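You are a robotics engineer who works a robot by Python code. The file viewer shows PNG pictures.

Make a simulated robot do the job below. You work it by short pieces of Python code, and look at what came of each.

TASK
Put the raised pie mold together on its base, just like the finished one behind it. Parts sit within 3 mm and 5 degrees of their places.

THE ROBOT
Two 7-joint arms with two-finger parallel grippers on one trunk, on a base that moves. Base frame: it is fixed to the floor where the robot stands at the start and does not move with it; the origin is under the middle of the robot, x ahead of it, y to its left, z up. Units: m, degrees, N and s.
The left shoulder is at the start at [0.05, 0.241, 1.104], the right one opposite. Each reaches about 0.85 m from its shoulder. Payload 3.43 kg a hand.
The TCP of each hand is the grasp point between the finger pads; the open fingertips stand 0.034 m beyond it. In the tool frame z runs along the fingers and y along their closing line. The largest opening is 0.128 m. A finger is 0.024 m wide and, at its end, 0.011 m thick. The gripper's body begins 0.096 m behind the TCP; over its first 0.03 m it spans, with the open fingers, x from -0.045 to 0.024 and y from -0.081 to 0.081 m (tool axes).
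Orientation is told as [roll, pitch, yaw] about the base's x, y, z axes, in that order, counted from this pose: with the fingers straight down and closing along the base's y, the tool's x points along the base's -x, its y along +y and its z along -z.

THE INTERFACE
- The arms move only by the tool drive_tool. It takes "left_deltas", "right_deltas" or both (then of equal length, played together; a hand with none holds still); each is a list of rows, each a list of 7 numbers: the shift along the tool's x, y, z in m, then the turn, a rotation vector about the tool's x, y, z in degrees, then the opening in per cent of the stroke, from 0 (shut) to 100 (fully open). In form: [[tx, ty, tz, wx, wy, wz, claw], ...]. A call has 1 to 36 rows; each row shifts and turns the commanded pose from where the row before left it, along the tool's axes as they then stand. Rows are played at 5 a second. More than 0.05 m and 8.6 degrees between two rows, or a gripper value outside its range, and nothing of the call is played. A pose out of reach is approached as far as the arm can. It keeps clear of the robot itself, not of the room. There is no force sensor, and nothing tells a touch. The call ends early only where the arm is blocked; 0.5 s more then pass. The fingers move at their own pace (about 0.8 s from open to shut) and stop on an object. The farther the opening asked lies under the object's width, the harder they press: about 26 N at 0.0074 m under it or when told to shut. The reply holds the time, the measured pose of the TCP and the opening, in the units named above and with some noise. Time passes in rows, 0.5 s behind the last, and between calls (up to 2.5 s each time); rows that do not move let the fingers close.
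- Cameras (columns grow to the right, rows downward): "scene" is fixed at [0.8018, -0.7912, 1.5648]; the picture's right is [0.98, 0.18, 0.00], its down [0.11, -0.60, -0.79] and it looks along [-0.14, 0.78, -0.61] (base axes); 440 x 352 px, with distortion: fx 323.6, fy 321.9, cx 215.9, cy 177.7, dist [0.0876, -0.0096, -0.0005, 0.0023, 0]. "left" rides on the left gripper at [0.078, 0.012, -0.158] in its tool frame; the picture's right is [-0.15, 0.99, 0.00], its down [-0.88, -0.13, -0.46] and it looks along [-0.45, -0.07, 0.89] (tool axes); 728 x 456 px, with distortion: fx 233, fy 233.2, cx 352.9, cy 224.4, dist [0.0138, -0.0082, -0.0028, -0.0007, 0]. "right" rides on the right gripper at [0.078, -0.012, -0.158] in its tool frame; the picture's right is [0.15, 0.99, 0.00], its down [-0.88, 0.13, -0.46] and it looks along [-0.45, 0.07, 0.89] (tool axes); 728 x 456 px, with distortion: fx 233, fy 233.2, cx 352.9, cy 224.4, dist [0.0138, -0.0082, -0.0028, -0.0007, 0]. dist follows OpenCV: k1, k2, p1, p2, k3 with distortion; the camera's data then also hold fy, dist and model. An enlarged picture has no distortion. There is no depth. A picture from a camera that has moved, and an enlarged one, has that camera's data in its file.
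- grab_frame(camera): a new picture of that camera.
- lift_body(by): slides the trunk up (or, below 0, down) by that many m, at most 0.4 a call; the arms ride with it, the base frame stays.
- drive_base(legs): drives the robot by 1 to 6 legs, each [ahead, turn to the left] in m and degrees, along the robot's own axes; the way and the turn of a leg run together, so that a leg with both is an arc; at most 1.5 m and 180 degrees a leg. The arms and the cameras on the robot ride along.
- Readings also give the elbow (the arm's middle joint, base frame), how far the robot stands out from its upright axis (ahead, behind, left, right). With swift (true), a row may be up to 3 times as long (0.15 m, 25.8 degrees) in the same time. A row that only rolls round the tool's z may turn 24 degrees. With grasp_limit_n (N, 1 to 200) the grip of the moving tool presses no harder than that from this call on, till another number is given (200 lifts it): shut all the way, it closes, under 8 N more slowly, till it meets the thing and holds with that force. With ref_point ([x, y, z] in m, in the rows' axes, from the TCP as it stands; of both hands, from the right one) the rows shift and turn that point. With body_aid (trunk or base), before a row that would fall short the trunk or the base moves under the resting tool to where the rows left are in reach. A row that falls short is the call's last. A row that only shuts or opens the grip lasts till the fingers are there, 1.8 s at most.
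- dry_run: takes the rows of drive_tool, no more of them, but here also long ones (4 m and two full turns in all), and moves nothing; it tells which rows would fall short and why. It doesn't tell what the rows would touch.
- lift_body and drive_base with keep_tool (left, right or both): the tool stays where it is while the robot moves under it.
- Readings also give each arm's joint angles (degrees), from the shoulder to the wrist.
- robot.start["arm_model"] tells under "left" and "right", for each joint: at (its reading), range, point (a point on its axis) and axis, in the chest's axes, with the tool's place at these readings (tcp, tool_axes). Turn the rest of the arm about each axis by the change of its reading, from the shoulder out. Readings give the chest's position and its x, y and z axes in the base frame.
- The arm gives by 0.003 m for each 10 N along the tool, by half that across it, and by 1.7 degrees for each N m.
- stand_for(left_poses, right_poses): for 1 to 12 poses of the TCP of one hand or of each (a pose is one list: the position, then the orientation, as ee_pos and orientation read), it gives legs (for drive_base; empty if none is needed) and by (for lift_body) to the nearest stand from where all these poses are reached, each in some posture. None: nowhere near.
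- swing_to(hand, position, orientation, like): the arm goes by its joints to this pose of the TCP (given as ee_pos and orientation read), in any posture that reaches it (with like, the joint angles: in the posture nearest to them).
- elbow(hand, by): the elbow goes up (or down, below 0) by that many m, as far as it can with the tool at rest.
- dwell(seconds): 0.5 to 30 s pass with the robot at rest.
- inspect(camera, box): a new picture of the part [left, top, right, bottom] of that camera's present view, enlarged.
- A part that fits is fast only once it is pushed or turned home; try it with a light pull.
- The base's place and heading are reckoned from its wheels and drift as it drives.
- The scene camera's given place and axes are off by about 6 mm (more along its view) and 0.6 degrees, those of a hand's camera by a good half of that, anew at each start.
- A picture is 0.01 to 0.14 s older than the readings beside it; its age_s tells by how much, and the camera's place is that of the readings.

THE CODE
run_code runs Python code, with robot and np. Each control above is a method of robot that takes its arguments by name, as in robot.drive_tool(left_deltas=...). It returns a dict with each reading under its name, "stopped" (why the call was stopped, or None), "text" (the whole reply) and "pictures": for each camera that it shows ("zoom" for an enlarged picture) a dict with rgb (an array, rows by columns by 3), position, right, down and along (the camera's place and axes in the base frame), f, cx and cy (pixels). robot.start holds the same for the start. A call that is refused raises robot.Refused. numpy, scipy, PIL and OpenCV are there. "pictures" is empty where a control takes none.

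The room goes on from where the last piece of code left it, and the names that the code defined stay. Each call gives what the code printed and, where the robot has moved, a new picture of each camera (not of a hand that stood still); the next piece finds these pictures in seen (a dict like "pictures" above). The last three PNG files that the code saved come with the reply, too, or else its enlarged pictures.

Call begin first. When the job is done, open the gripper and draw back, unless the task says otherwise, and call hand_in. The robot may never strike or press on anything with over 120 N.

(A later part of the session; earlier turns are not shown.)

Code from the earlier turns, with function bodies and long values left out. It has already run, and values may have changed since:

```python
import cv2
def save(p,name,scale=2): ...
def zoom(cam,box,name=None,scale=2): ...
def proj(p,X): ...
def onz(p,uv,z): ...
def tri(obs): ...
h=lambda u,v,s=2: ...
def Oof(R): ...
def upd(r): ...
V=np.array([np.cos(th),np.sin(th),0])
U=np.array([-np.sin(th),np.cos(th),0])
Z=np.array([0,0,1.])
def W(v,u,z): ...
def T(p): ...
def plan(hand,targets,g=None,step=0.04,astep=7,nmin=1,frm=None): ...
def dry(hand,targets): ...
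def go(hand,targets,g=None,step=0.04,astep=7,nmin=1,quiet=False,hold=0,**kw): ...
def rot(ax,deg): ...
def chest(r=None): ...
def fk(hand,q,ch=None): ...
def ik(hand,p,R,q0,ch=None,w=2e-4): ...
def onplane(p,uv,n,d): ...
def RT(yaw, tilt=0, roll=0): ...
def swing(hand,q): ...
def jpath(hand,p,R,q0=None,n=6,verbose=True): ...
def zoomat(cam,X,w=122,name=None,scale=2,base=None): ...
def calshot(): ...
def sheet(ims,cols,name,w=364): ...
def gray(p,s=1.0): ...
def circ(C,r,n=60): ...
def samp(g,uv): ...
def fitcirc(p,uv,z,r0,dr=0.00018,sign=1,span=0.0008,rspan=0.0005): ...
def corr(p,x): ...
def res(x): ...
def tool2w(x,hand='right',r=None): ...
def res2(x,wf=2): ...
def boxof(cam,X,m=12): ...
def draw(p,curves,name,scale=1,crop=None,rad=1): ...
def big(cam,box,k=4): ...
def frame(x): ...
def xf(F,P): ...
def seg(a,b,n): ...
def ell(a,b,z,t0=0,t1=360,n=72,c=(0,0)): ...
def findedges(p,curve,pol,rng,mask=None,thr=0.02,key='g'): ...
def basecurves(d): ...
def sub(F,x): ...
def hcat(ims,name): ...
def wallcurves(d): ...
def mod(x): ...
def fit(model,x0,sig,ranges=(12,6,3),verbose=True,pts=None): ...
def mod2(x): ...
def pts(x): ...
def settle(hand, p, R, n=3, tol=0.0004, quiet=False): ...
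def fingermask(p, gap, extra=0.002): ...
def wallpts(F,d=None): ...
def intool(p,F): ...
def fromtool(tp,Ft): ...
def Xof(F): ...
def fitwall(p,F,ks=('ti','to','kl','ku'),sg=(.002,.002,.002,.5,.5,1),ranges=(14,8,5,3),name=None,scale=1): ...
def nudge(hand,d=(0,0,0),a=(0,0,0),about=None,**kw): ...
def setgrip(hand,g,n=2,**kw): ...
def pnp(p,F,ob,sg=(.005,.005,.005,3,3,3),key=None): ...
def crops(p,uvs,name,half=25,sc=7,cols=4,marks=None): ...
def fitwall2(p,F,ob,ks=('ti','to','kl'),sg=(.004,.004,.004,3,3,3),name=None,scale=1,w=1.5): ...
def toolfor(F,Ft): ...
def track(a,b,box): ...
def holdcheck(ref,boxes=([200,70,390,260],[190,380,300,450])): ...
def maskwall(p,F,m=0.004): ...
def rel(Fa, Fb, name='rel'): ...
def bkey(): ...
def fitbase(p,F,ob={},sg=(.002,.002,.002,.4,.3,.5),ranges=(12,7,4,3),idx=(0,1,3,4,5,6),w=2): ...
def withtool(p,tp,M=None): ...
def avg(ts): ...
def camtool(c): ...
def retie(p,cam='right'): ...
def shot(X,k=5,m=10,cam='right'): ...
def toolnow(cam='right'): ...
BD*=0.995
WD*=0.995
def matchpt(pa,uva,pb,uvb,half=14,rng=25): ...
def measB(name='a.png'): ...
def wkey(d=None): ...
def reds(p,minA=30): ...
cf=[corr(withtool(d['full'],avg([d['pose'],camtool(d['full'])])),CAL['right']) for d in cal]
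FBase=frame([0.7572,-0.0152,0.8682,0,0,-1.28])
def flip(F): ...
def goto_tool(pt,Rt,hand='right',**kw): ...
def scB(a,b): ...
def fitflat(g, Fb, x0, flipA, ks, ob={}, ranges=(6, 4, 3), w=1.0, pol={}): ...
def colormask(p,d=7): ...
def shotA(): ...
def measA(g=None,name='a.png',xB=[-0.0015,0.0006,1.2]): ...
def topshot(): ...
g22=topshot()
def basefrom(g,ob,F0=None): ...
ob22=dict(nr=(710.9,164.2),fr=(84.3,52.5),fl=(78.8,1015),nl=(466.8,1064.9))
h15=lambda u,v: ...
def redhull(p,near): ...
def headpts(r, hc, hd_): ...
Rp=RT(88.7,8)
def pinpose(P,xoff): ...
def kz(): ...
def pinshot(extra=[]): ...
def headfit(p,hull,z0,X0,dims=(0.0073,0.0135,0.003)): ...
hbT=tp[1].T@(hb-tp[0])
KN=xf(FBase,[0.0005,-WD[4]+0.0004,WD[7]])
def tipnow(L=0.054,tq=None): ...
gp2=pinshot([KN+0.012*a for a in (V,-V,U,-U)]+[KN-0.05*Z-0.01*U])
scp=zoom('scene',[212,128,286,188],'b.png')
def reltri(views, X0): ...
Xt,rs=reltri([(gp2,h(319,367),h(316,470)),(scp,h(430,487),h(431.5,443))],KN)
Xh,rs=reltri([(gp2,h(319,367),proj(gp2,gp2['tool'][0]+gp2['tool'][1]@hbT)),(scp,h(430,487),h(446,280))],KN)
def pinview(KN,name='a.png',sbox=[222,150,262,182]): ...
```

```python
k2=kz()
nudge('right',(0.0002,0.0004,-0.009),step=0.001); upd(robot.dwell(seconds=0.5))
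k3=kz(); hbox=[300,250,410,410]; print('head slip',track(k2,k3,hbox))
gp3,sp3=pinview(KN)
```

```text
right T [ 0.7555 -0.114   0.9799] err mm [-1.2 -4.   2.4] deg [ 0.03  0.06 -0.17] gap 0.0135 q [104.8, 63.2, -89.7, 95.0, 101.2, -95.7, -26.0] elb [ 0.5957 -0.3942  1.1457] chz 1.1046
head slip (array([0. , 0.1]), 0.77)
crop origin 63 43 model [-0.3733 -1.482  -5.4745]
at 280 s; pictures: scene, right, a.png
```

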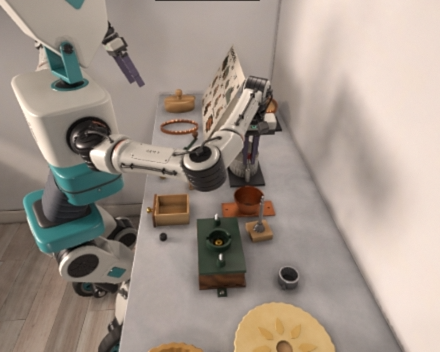

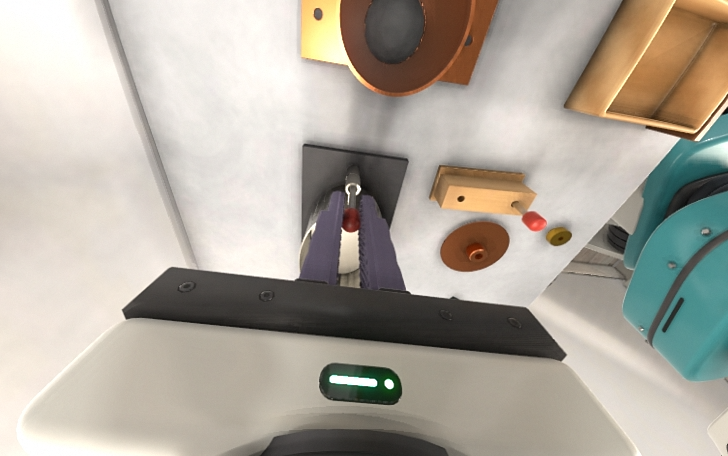

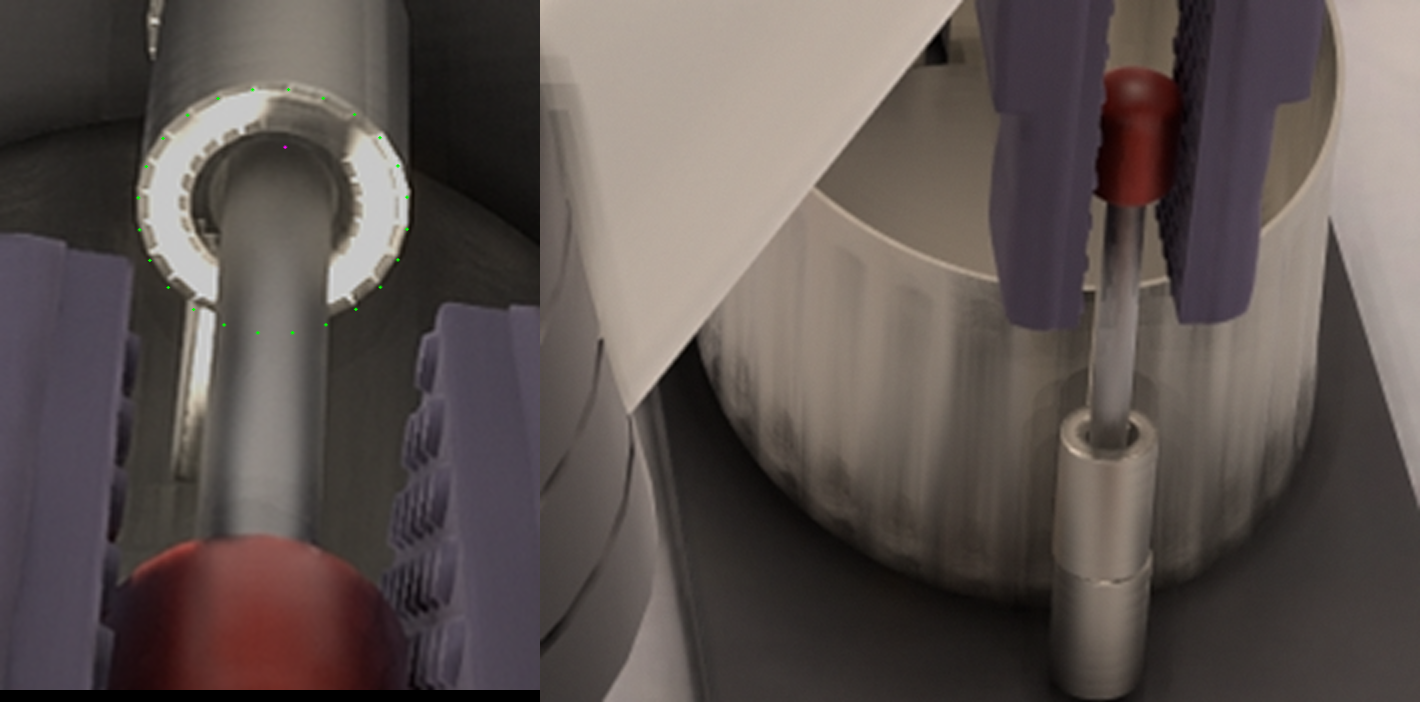

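```python
nudge('right',(0.0002,0.0007,-0.013),step=0.001); print('head slip',track(k2,kz(),hbox))
nudge('right',(0,0,-0.006),step=0.001); sl=track(k2,kz(),hbox); print('head slip',sl)
if np.abs(sl[0]).max()<2:
    nudge('right',(0,0,-0.005),step=0.001); print('head slip',track(k2,kz(),hbox))
upd(robot.dwell(seconds=0.5))
gp3,sp3=pinview(KN)
```

```text
right T [ 0.7549 -0.1118  0.9684] err mm [-2.  -2.5  3.9] deg [ 0.03 -0.04 -0.19] gap 0.0135 q [103.4, 63.6, -89.9, 95.7, 100.5, -94.3, -26.0] elb [ 0.597  -0.3963  1.1421] chz 1.1046
head slip (array([ 0., -0.]), 0.77)
right T [ 0.7549 -0.1132  0.962 ] err mm [-2.  -3.8  3.5] deg [ 0.23 -0.05 -0.19] gap 0.0135 q [102.7, 64.0, -90.1, 96.2, 100.1, -93.5, -26.0] elb [ 0.5967 -0.3985  1.1398] chz 1.1046
head slip (array([ 0., -0.]), 0.78)
right T [ 0.7554 -0.1124  0.9563] err mm [-1.5 -3.   2.8] deg [ 0.04  0.16 -0.06] gap 0.0135 q [102.1, 63.9, -90.2, 96.3, 99.7, -92.8, -26.0] elb [ 0.5977 -0.3954  1.1354] chz 1.1046
head slip (array([ 0. , -0.1]), 0.78)
crop origin 56 107 model [  0.0359  -0.6494 -28.7182]
at 286 s; pictures: scene, right, a.png
```

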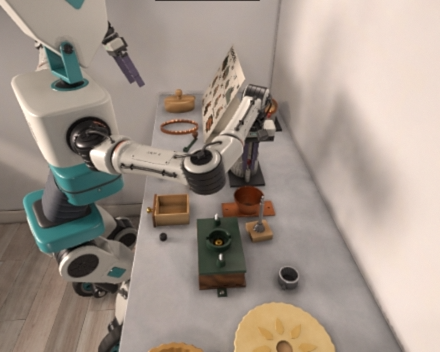

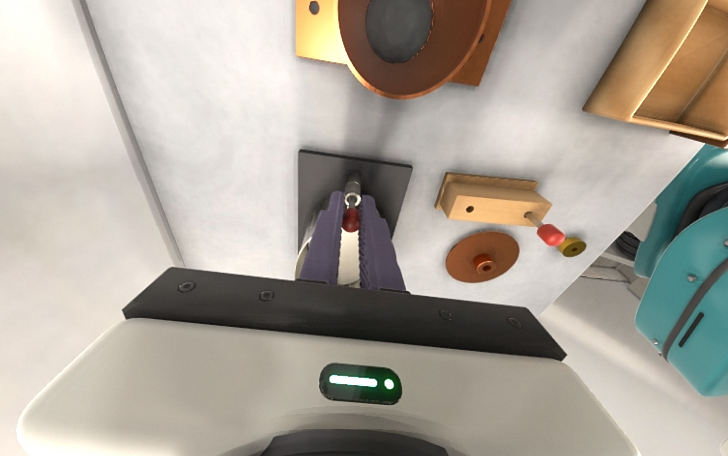

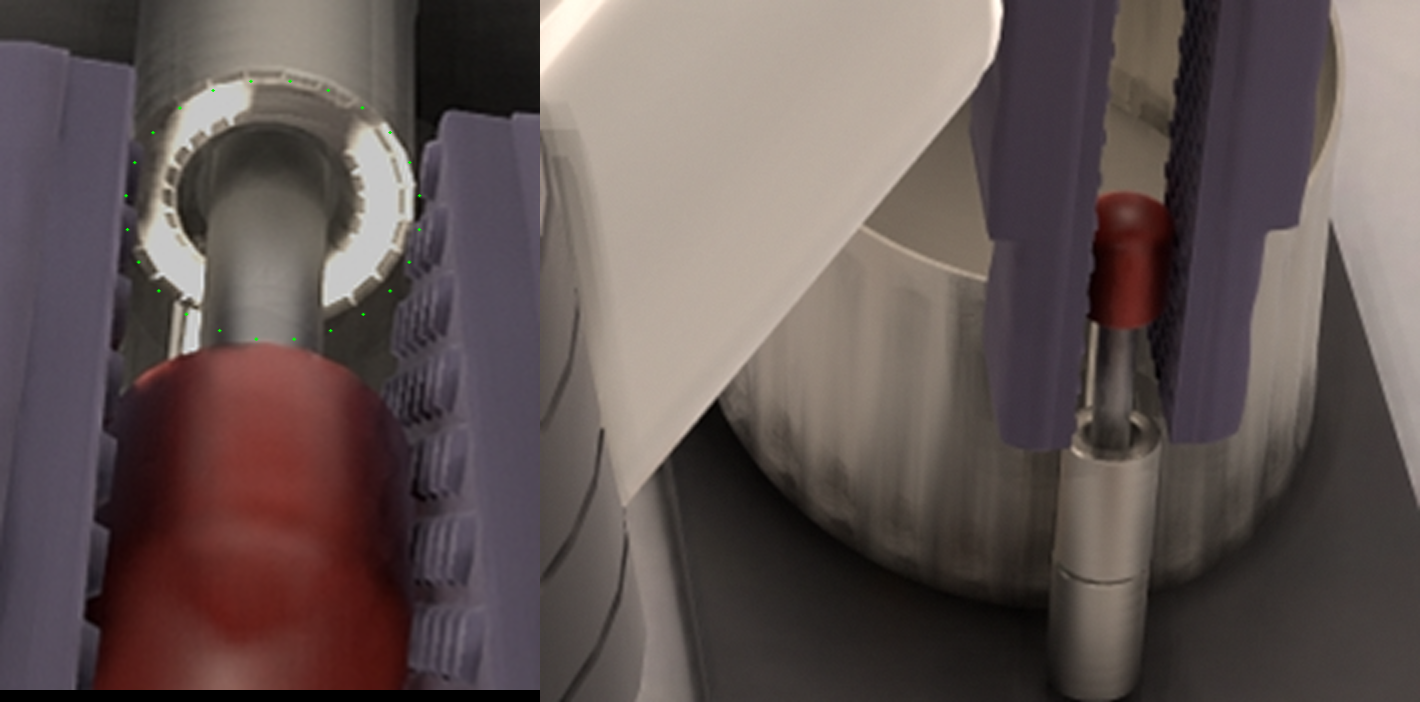

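```python
setgrip('right',17,3); upd(robot.dwell(seconds=1))
gp3,sp3=pinview(KN)
zoom('scene',[230,82,300,138],'b.png');
```

```text
gap 0.0215 [ 0.7554 -0.1124  0.9563] None
crop origin 56 107 model [  0.0621  -0.5516 -28.7683]
at 288 s; pictures: scene, right, a.png, b.png
```

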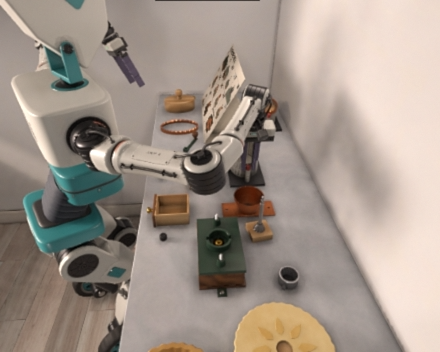

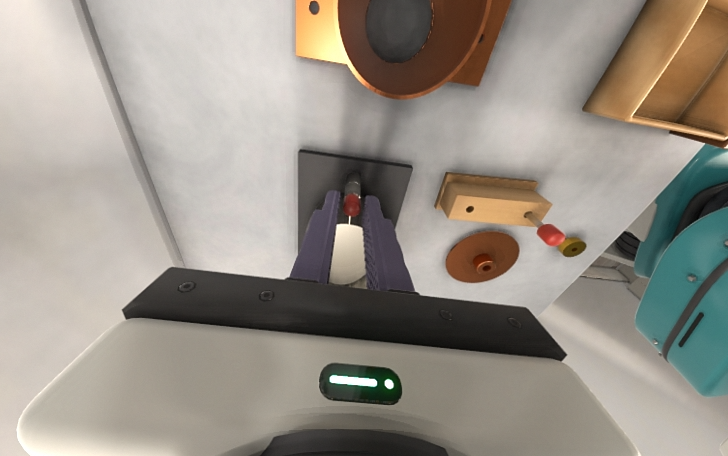

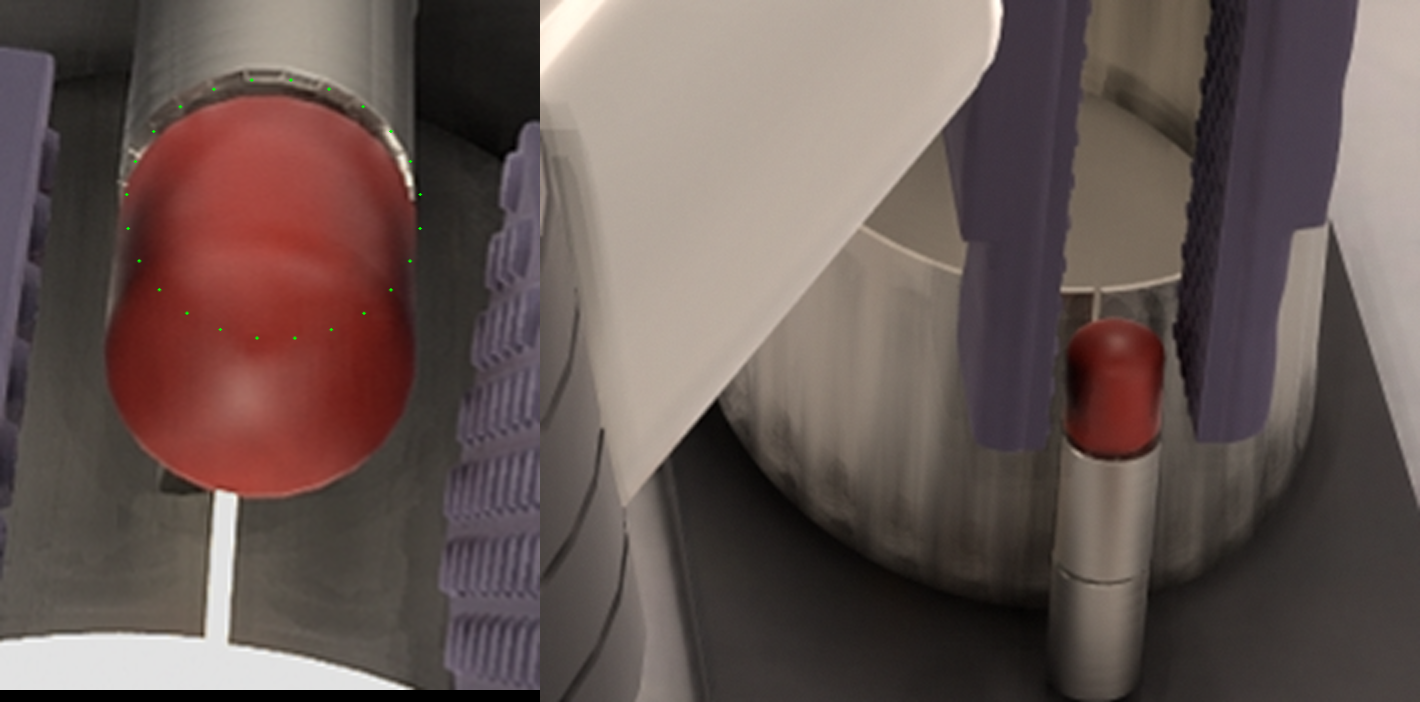

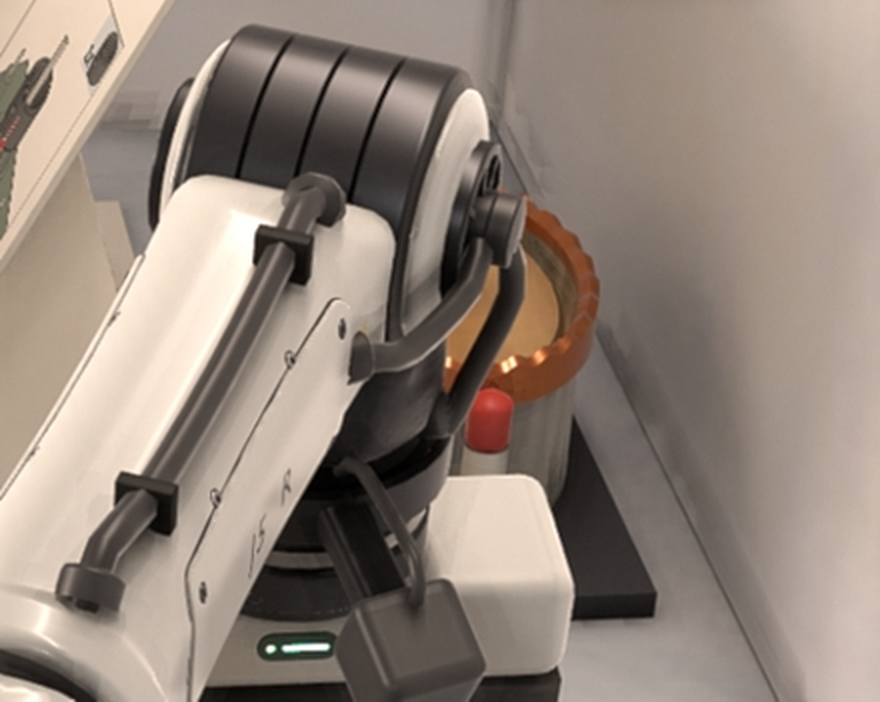

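```python
nudge('right',(0,0,0.045),step=0.008)
go('right',[(W(0.752,-0.02,1.0),RT(88.7,10))],g=100,step=0.015); upd(robot.dwell(seconds=0.5))
def topmeas(xA=[0,0,0],xB=[0,0,0],name='a.png'):
    g=topshot(); Kb=bkey(); ob={}
    for k,uv in ob22.items():
        uv2,sc=matchpt(g22,uv,g,proj(g,xf(FBase,Kb[k])),half=10)
        if sc>0.85: ob[k]=uv2
    Fb=basefrom(g,ob); cw=wallcurves(WD)
    FA_=fitflat(g,Fb,xA,True,('ti','to'),ranges=(8,5,3),pol={'ti':-1,'to':1})
    FB_=fitflat(g,Fb,xB,False,('ti','to','ku'),ranges=(8,5,3),pol={'ti':-1,'to':1})
    draw(g,[np.concatenate([xf(FA_,cw[k]) for k in ('ti','to')]),np.concatenate([xf(Fb,c) for c,_ in basecurves(BD)[:4]]),np.concatenate([xf(FB_,cw[k]) for k in ('ti','to','ku')])],name,1)
    return g,Fb,FA_,FB_
g23,Fb23,FA23,FB23=topmeas(xB=[-0.0018,0.0003,1.1])
print('card foot',T(onz(g22,(95,1114),0.860)),T(onz(g22,(560,1172),0.860)))
c5=cf[5]; c4=cf[4]
save(c5,'b.png',2)
```

```text
right T [ 0.7519 -0.1121  1.0013] err mm [-5.1 -2.7  2.8] deg [ 0.04  0.16 -0.06] gap 0.0215 q [105.7, 62.3, -87.2, 93.9, 102.0, -99.0, -25.6] elb [ 0.5979 -0.3892  1.1493] chz 1.1046
time: 290.0
left_ee_pos: [0.2609, 0.4143, 1.0782]
left_orientation: [-15.0, -19.7, 43.7]
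left_finger_gap: 0.128
left_joint angles: [-60.4, 104.8, 102.4, 129.4, -65.5, 92.5, -122.1]
left_elbow: [-0.0943, 0.4795, 1.1548]
right_ee_pos: [0.7557, 0.0824, 1.0013]
right_orientation: [-0.1, -7.8, 103.2]
right_finger_gap: 0.0215
right_joint angles: [105.7, 62.3, -87.2, 93.9, 102.0, -99.0, -25.6]
right_elbow: [0.6771, -0.2247, 1.1493]
right joints allow a turn about the tool's z of: [200.0, -140.0]
trunk travel left (down, up): [-0.275, 0.126]
robot x, y, heading: [0.1799, -0.0016, 44.0]
stands out: [0.535, 0.28, 0.6, 0.568]
chest position: [0.18, -0.0008, 1.1046]
chest axes: [[0.7221, 0.6918, 0.0], [-0.6918, 0.7221, -0.0001], [-0.0001, 0.0, 1.0]]
right T [ 0.7495 -0.0211  1.0017] err mm [-2.5 -1.1  1.7] deg [-0.1  -0.19 -0.03] gap 0.128 q [104.5, 49.6, -87.5, 88.3, 102.4, -94.4, -19.0] elb [ 0.6239 -0.3273  1.1606] chz 1.1048
base [ 0.7572 -0.0153  0.8684  0.0059 -0.124  -1.245 ] [-0.1  0.2 -0.  -0.2 -0.1 -0.1  0.3  0.1]
med abs px [(63, 0.1), (59, 0.17)]
A [-0.05  0.15 -0.32] [0.   0.   0.25] knuckle offsets [ 0.37  0.15 -0.32] [-0.47  0.15 -0.32]
med abs px [(63, 0.14), (70, 0.26), (30, 1.01)]
B [-1.51  0.35 -0.31] [0.   0.   1.04] knuckle offsets [ 0.22  0.37 -0.31] [-3.25  0.33 -0.31]
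card foot [0.8177 0.1465 0.86  ] [0.6587 0.15   0.86  ]
at 292 s; pictures: scene, right, a.png, b.png
```

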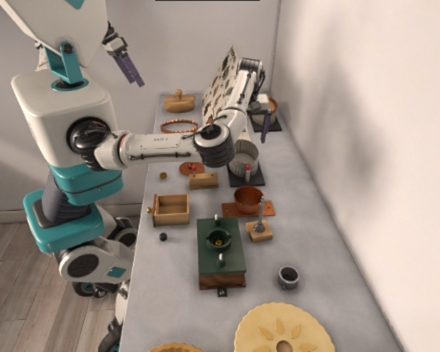

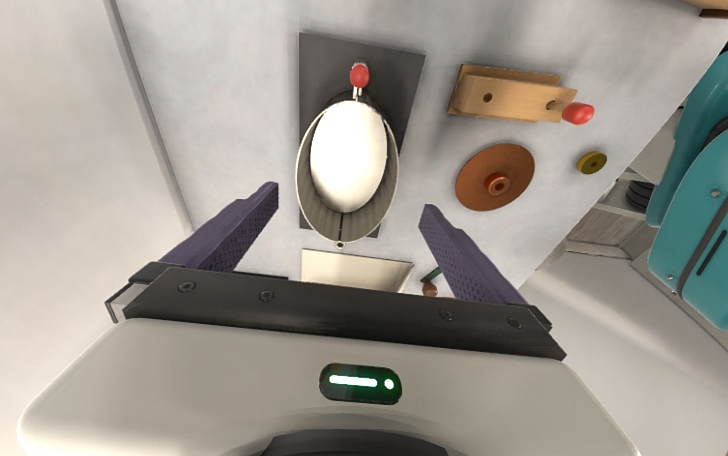

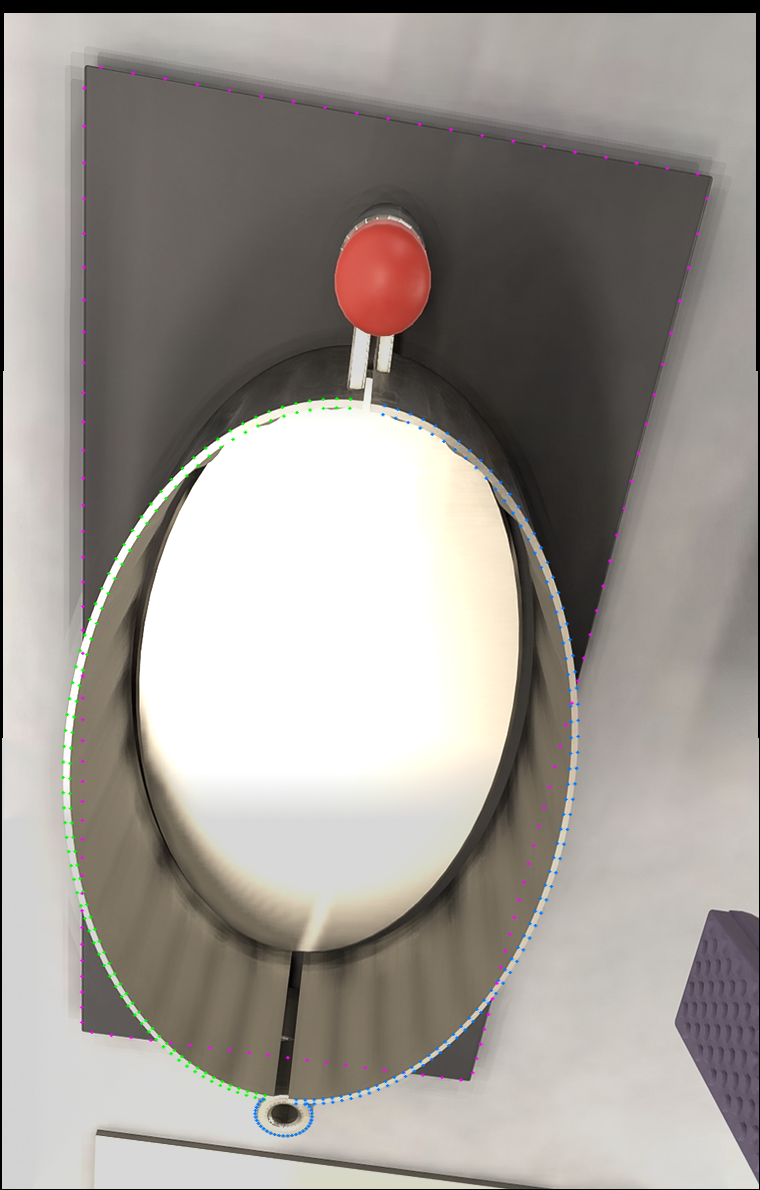

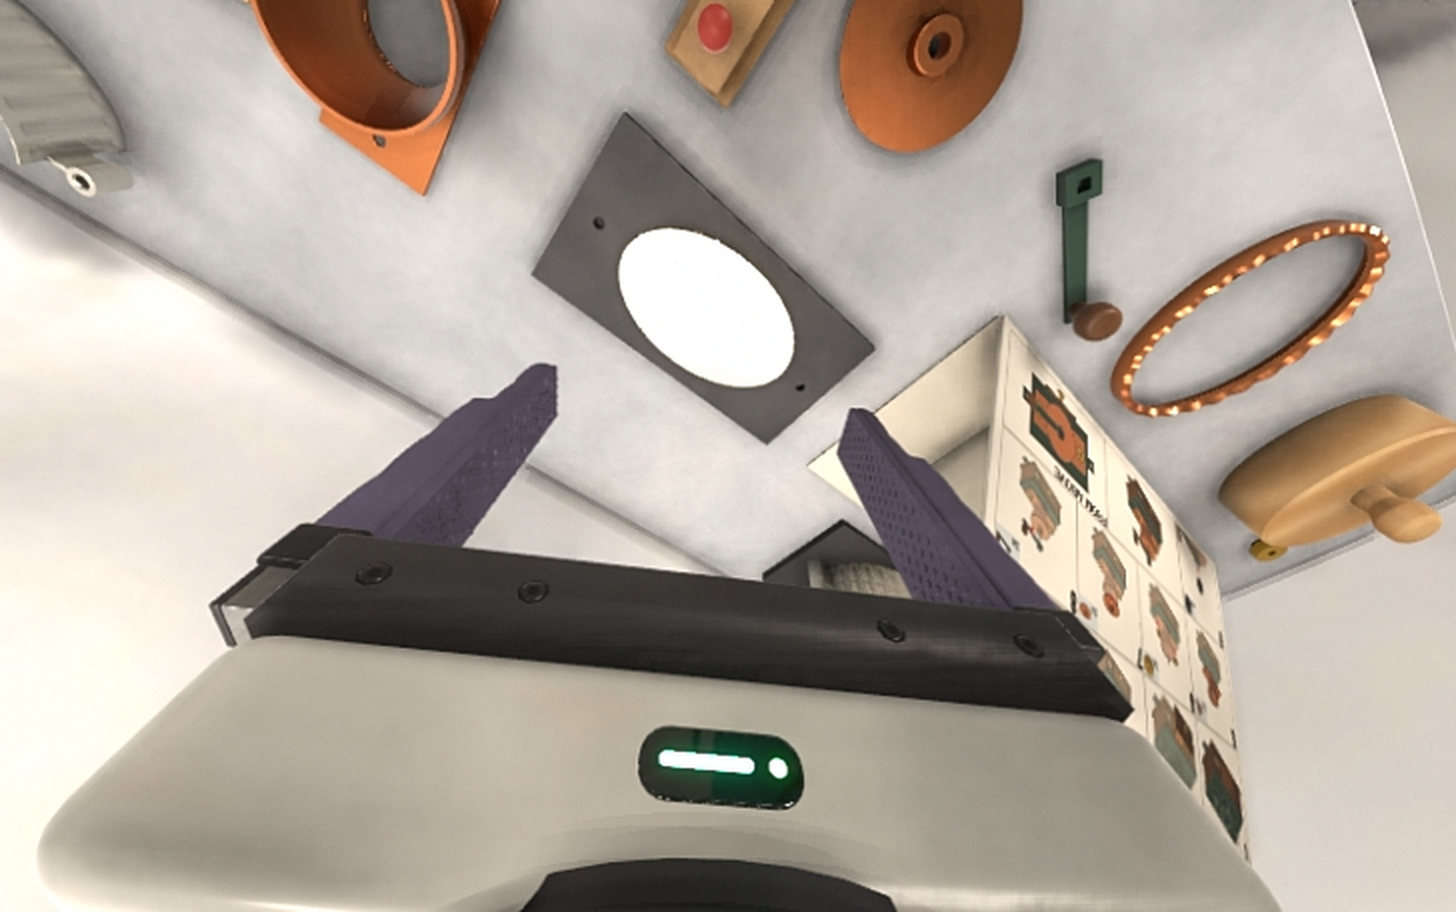

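```python
def relF(Fa,Fb): return Fb[1].T@(Fa[0]-Fb[0]),Fb[1].T@Fa[1]
A_in_B=relF(FA23,Fb23); B_in_B=relF(FB23,Fb23)
HF=xf(FBase,[0,WD[4],0]); print(T(HF))
tipc=xf(FBase,[0,WD[4]+0.005,0.012]); pg=tipc-0.034*Rp[:,2]; print(T(pg))
r=dry('right',[(pg+0.075*Z,Rp),(pg,Rp)])
go('right',[(pg+0.075*Z,Rp)],g=28,step=0.012,hold=2); upd(robot.dwell(seconds=0.5))
goto_tool(pg+0.05*Z,Rp,step=0.006); upd(robot.dwell(seconds=0.5))
def farshot(name='a.png',useB=True):
    g=shot(xf(FBase,[[a*0.055,b,z_] for a in (-1,1) for b in (-0.02,0.11) for z_ in (0.03,0.065)]),k=5); g['mask']=colormask(g)
    cw=wallcurves(WD)
    cs=[xf(A_in_B,cw[k]) for k in ('ti','to')]+([xf(B_in_B,cw[k]) for k in ('ti','to')] if useB else [])
    md=lambda x:[(g,xf(sub(FBase,x),c),pol) for c,pol in zip(cs,(-1,1,-1,1))]
    x,sd=fit(md,np.zeros(6),(.0015,.0015,.0015,.2,.2,.3),(14,8,5,3)); Fb=sub(FBase,x); print('base',Xof(Fb),(sd*1000).round(2)[:3])
    tq=g['tool']; print('tip in base',(Fb[1].T@(tq[0]+0.034*tq[1][:,2]-Fb[0])*1000).round(2))
    draw(g,[np.concatenate([xf(Fb,c) for c in cs]),xf(Fb,cw['ku']),tq[0]+seg([0.012,0,0.034],[0.012,0,-0.03],10)@tq[1].T],name)
    return g,Fb
g24,Fb24=farshot()
```

```text
[0.7593 0.0798 0.8682]
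[0.7593 0.0801 0.9139]
every row is in reach
right T [0.7569 0.0787 0.9907] err mm [-2.4 -1.4  1.8] deg [-0.2   0.2   0.13] gap 0.044 q [102.9, 30.5, -89.5, 70.8, 101.0, -93.0, -18.3] elb [ 0.6417 -0.2252  1.1677] chz 1.105
right T [0.7602 0.0781 0.9645] err mm [-1.3 -3.5  2.3] deg [0.   0.06 0.17] gap 0.0361 q [100.3, 31.5, -89.8, 72.7, 99.1, -90.0, -17.8] elb [ 0.6389 -0.2287  1.1539] chz 1.105
med abs px [(35, 0.13), (43, 0.07), (29, 0.41), (37, 0.24)]
base [ 0.7574 -0.016   0.8681  0.0035  0.0005 -1.238 ] [0.17 0.11 0.09]
tip in base [ 0.42 99.07 62.57]
at 297 s; pictures: scene, right, a.png
```

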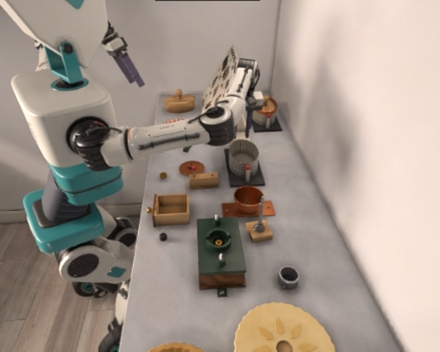

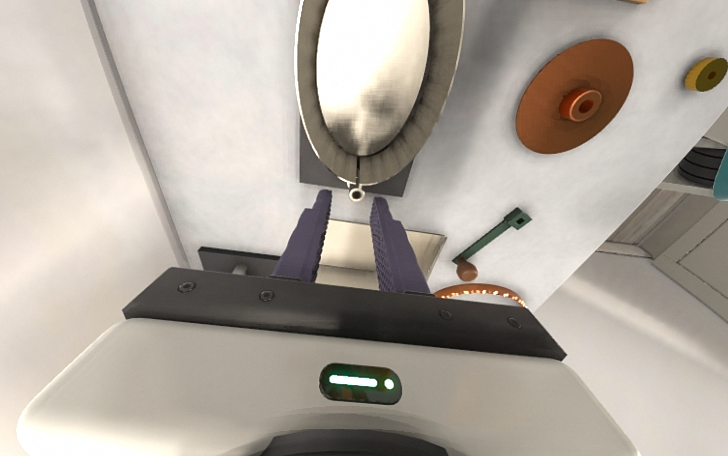

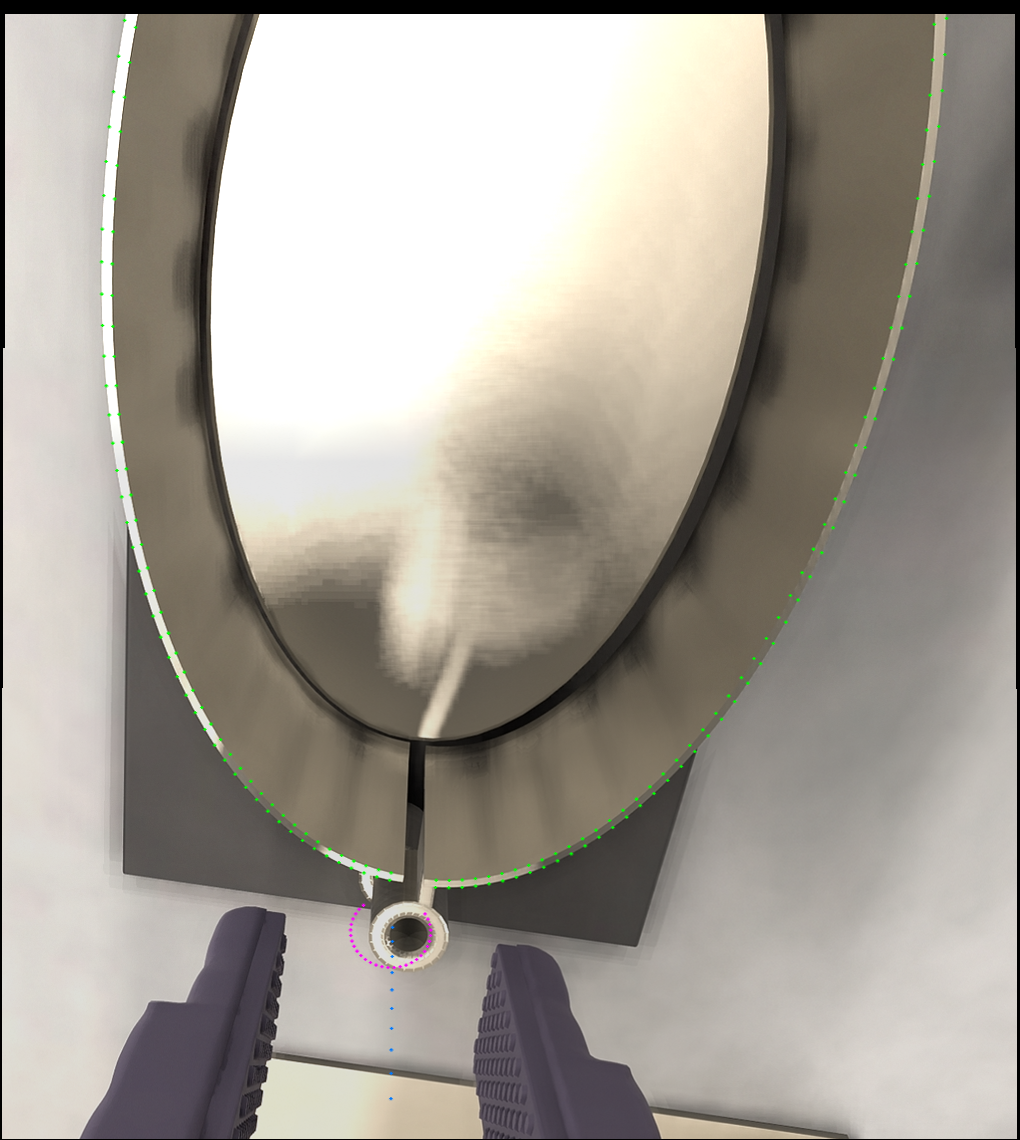

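```python
nudge('right',(-0.0003,0.001,-0.050),step=0.004); upd(robot.dwell(seconds=0.5))
g24,Fb24=farshot()
```

```text
right T [0.7603 0.0792 0.9159] err mm [-0.9 -3.5  3.7] deg [0.   0.06 0.17] gap 0.0361 q [96.0, 32.4, -92.0, 74.6, 96.8, -84.6, -17.5] elb [ 0.6433 -0.2335  1.1363] chz 1.1047
med abs px [(33, 0.45), (35, 0.36), (10, 1.35), (20, 0.17)]
base [ 0.7571 -0.0155  0.8679 -0.0063  0.0067 -1.2739] [0.15 0.08 0.08]
tip in base [ 1.58 99.66 13.69]
at 301 s; pictures: scene, right, a.png
```

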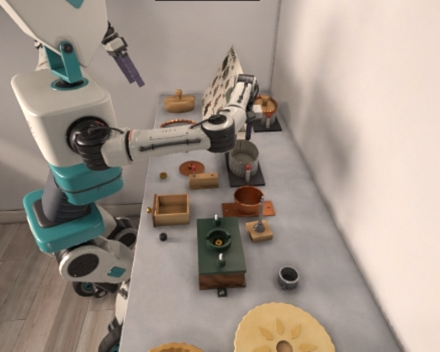

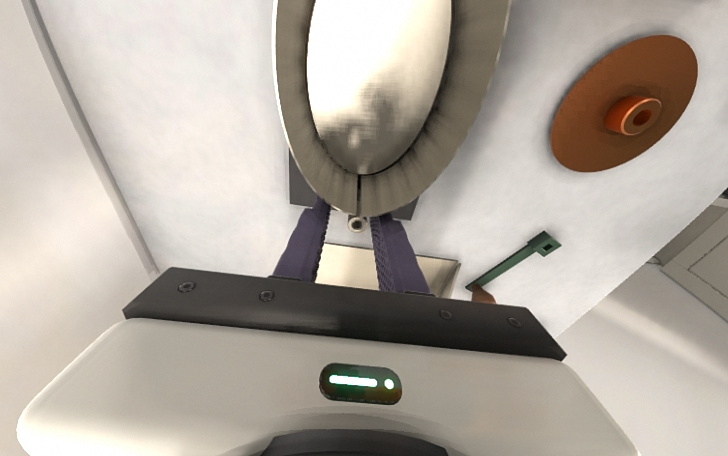

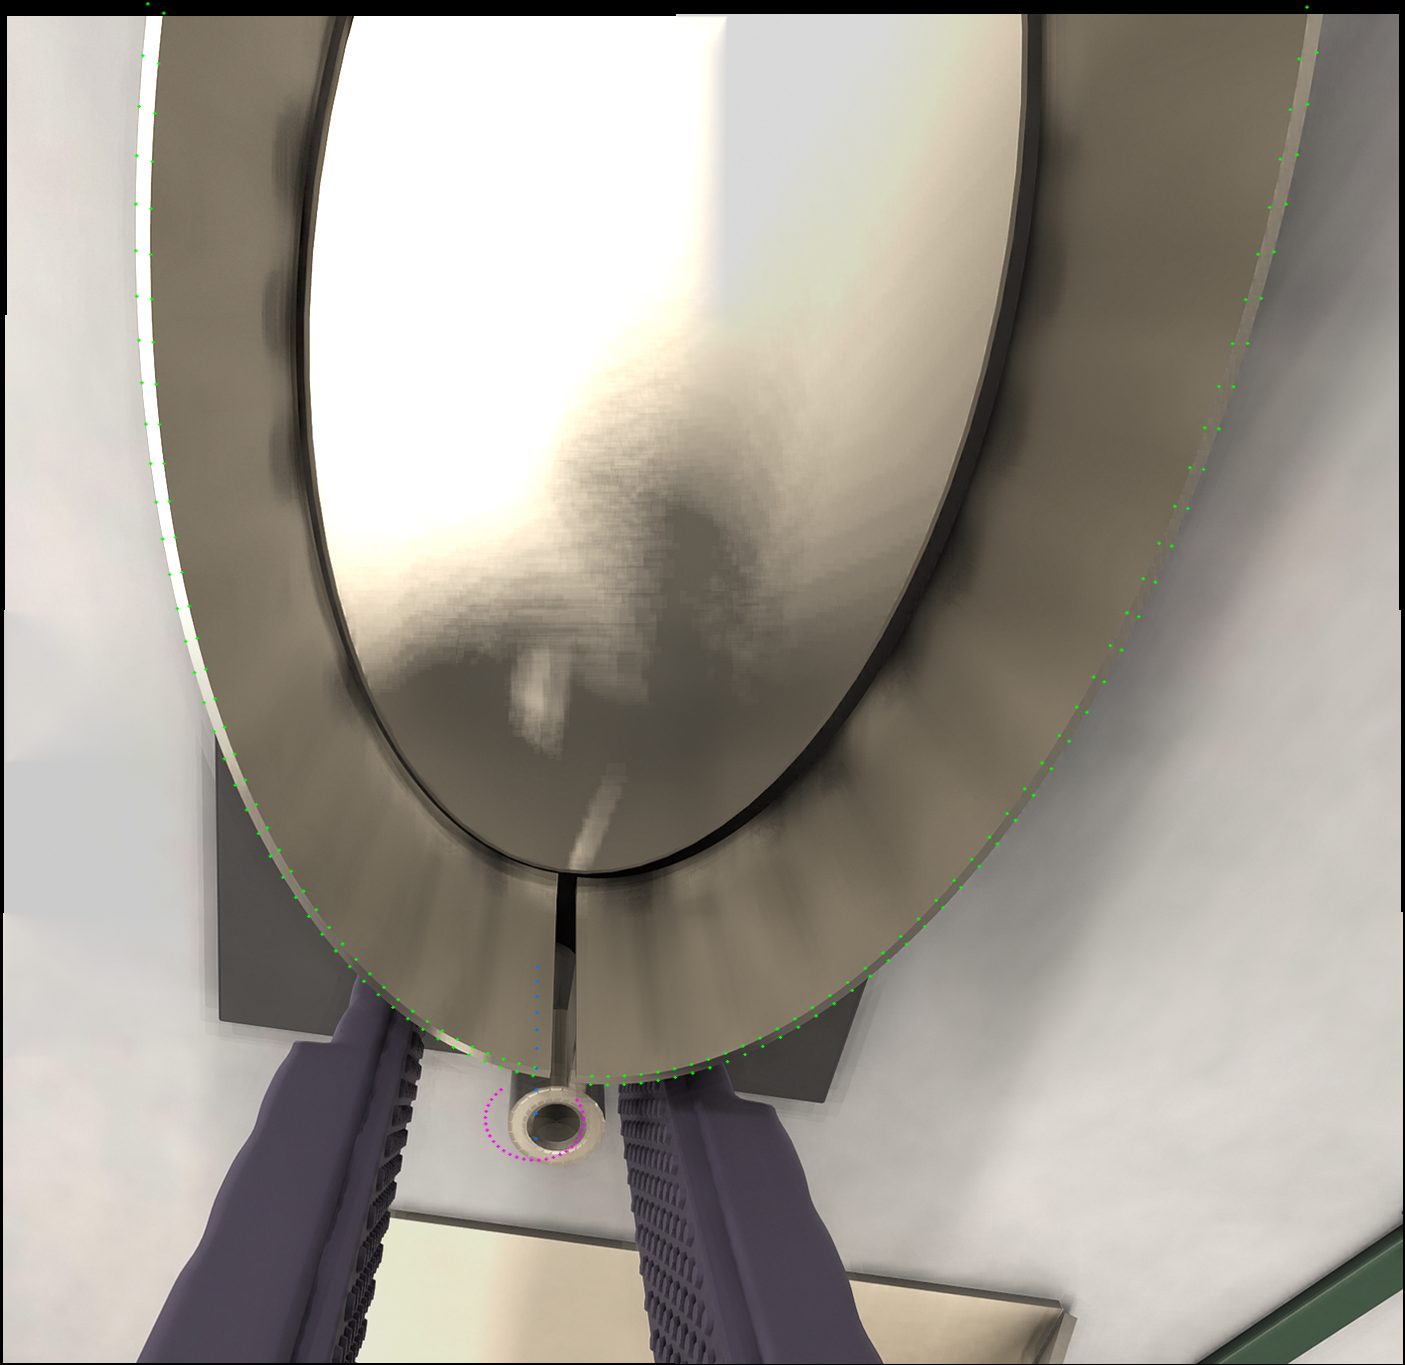

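```python
for i in range(3):
    tq=g24['tool']; e=Fb24[1].T@(tq[0]+0.015*tq[1][:,2]-Fb24[0])
    if abs(e[0])<0.0004: break
    nudge('right',(-e[0]*0.8,0,0),step=0.001); upd(robot.dwell(seconds=0.5))
    g24,Fb24=farshot(None)
save(np.zeros((10,10,3),np.uint8),'a.png')
```

```text
right T [0.7593 0.0787 0.9159] err mm [-0.7 -4.   3.7] deg [0.   0.06 0.17] gap 0.0361 q [96.0, 32.5, -92.0, 74.9, 96.8, -84.6, -17.3] elb [ 0.6433 -0.2335  1.1363] chz 1.1047
med abs px [(33, 0.4), (34, 0.31), (7, 1.5), (20, 0.17)]
base [ 0.7575 -0.0154  0.8686 -0.0042  0.0151 -1.2543] [0.15 0.08 0.07]
tip in base [ 0.61 99.67 13.76]
right T [0.7595 0.0786 0.9159] err mm [-0.  -4.   3.7] deg [0.   0.06 0.17] gap 0.0361 q [96.0, 32.5, -92.0, 74.9, 96.8, -84.6, -17.3] elb [ 0.6433 -0.2335  1.1363] chz 1.1047
med abs px [(33, 0.44), (34, 0.33), (9, 1.58), (24, 0.18)]
base [ 0.7575 -0.0154  0.8686 -0.0029  0.0142 -1.2537] [0.15 0.08 0.07]
tip in base [ 0.59 99.7  13.74]
right T [0.7583 0.0779 0.9157] err mm [-0.8 -4.8  3.5] deg [0.   0.06 0.17] gap 0.0361 q [96.0, 32.5, -92.0, 75.2, 96.8, -84.6, -17.1] elb [ 0.6438 -0.2335  1.1304] chz 1.1047
med abs px [(34, 0.41), (36, 0.33), (11, 1.54), (26, 0.2)]
base [ 0.7572 -0.0168  0.8682  0.0025  0.0086 -1.2557] [0.15 0.08 0.07]
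tip in base [-0.42 99.75 13.7 ]
at 303 s; pictures: scene, a.png
```

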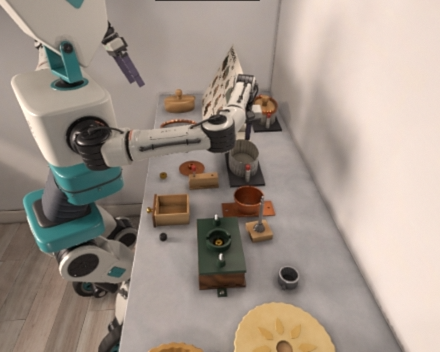

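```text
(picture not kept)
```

```python
setgrip('right',20,2,grasp_limit_n=6); setgrip('right',17,2); setgrip('right',14.3,2); setgrip('right',0,6)
upd(robot.dwell(seconds=0.5))
B_in_B=(np.zeros(3)-[0,0,0.0003],np.eye(3))
g25,Fb25=farshot()
```

```text
gap 0.0301 [0.7585 0.0778 0.9157] None
gap 0.0265 [0.7585 0.0778 0.9157] None
gap 0.0239 [0.7585 0.0778 0.9157] None
gap 0.0146 [0.7586 0.0779 0.9157] None
med abs px [(34, 0.48), (36, 0.34), (10, 1.47), (30, 0.23)]
base [ 0.7569 -0.0169  0.8687 -0.0025  0.0202 -1.239 ] [0.15 0.09 0.07]
tip in base [-0.13 99.88 13.24]
at 311 s; pictures: scene, right, a.png
```

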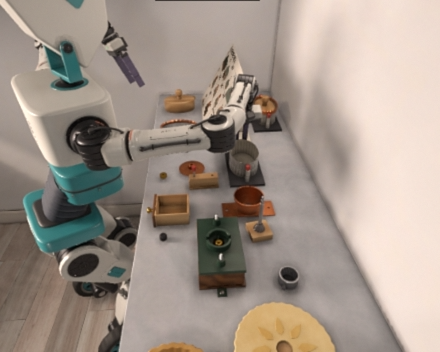

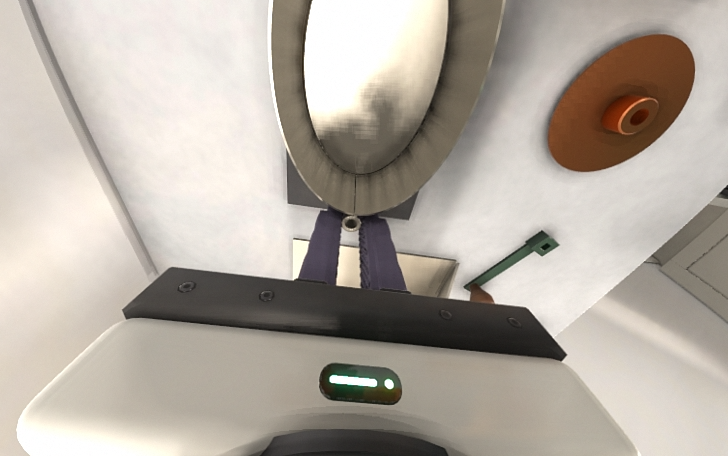

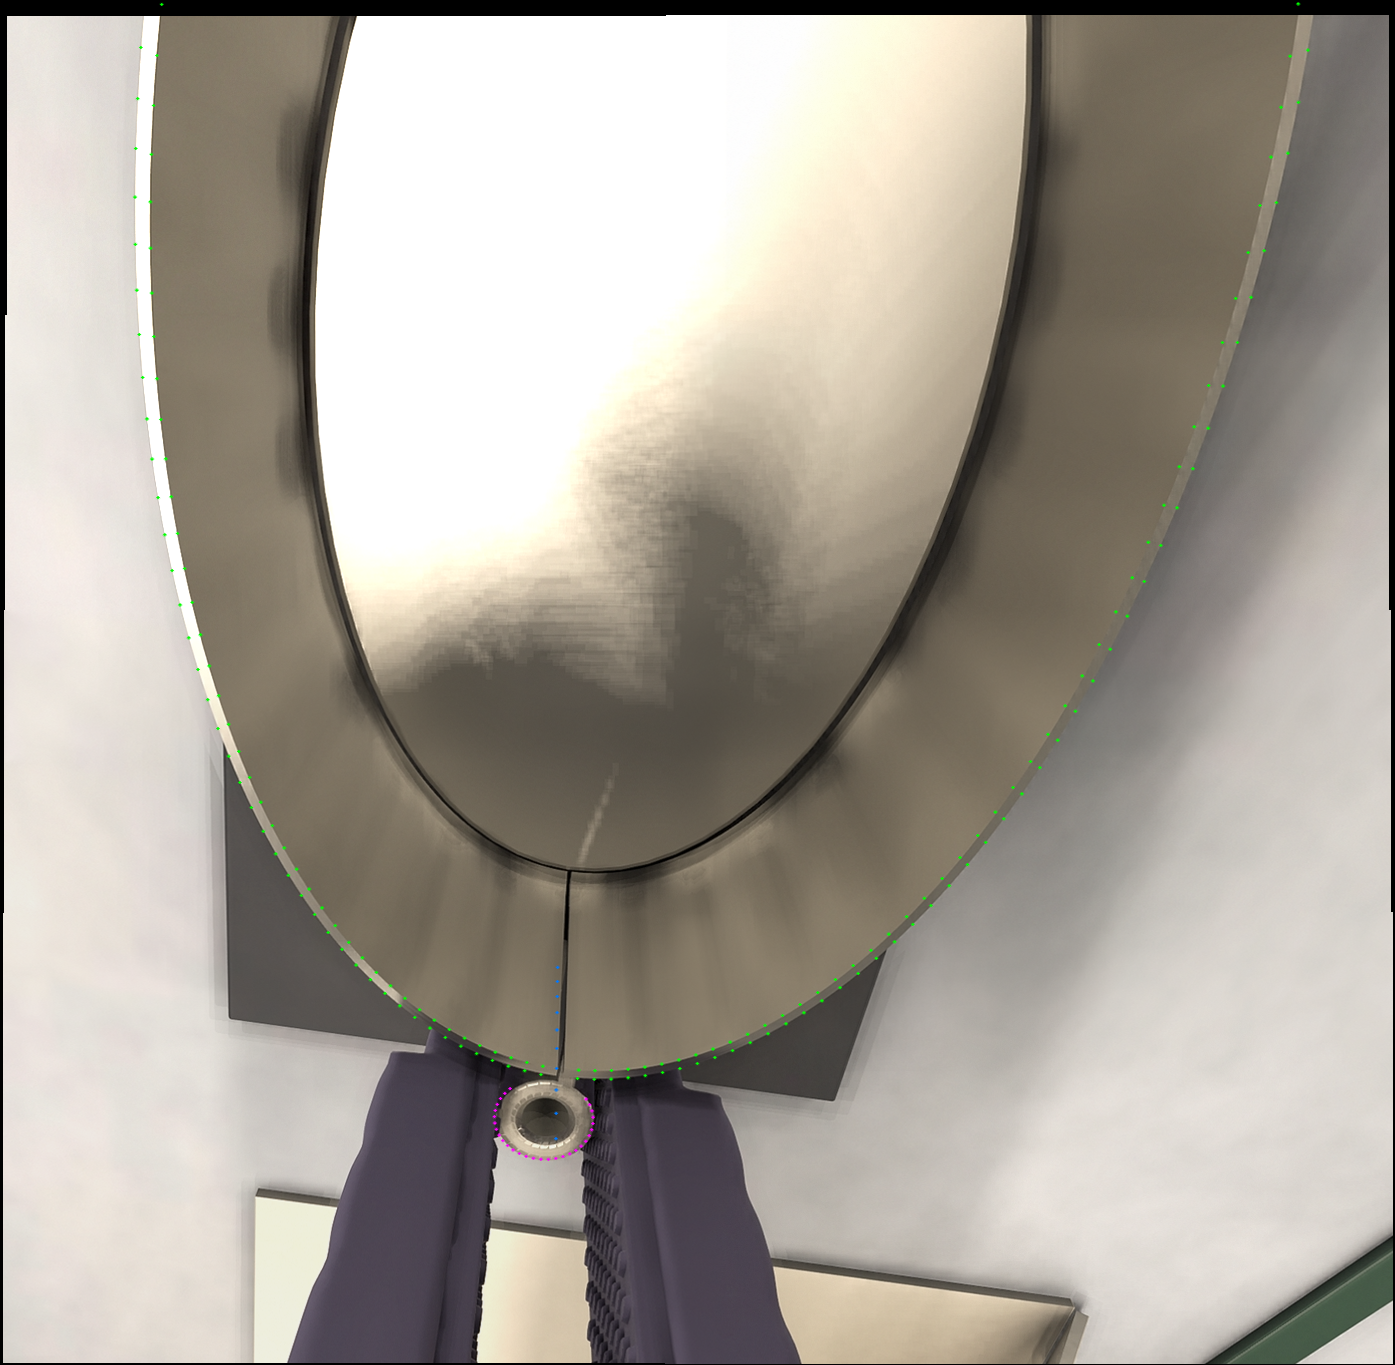

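```python
setgrip('right',16,2); setgrip('right',28,3,grasp_limit_n=20)
nudge('right',(0,0,0.08),step=0.008)
go('right',[(W(0.752,-0.02,1.0),RT(88.7,10))],g=100,step=0.015); upd(robot.dwell(seconds=0.5))
g26,Fb26,FA26,FB26=topmeas()
A_in_B=relF(FA26,Fb26); B_in_B=relF(FB26,Fb26)
```

```text
gap 0.0205 [0.7585 0.0779 0.9157] None
gap 0.0356 [0.7585 0.0778 0.9157] None
right T [0.758  0.0785 0.9952] err mm [-1.1 -4.2  3. ] deg [ 0.21  0.15 -0.11] gap 0.0356 q [103.7, 30.7, -89.8, 70.9, 101.4, -92.8, -18.1] elb [ 0.6391 -0.2259  1.169 ] chz 1.1047
right T [ 0.7499 -0.0236  1.0027] err mm [-2.1 -3.6  2.7] deg [ 0.1  -0.1  -0.22] gap 0.1273 q [104.0, 50.0, -86.6, 88.5, 102.1, -94.7, -19.0] elb [ 0.6254 -0.3272  1.1585] chz 1.1048
base [ 0.7574 -0.0156  0.8679 -0.0004 -0.0615 -1.2622] [-0.1  0.2 -0.  -0.2 -0.1 -0.1  0.3  0. ]
med abs px [(63, 0.06), (63, 0.14)]
A [-0.17  0.15 -0.33] [0.   0.   0.23] knuckle offsets [ 0.21  0.15 -0.33] [-0.55  0.15 -0.33]
med abs px [(63, 0.16), (70, 0.28), (30, 0.95)]
B [-0.4   0.08 -0.31] [ 0.    0.   -0.09] knuckle offsets [-0.55  0.08 -0.31] [-0.26  0.08 -0.31]
at 318 s; pictures: scene, right, a.png
```

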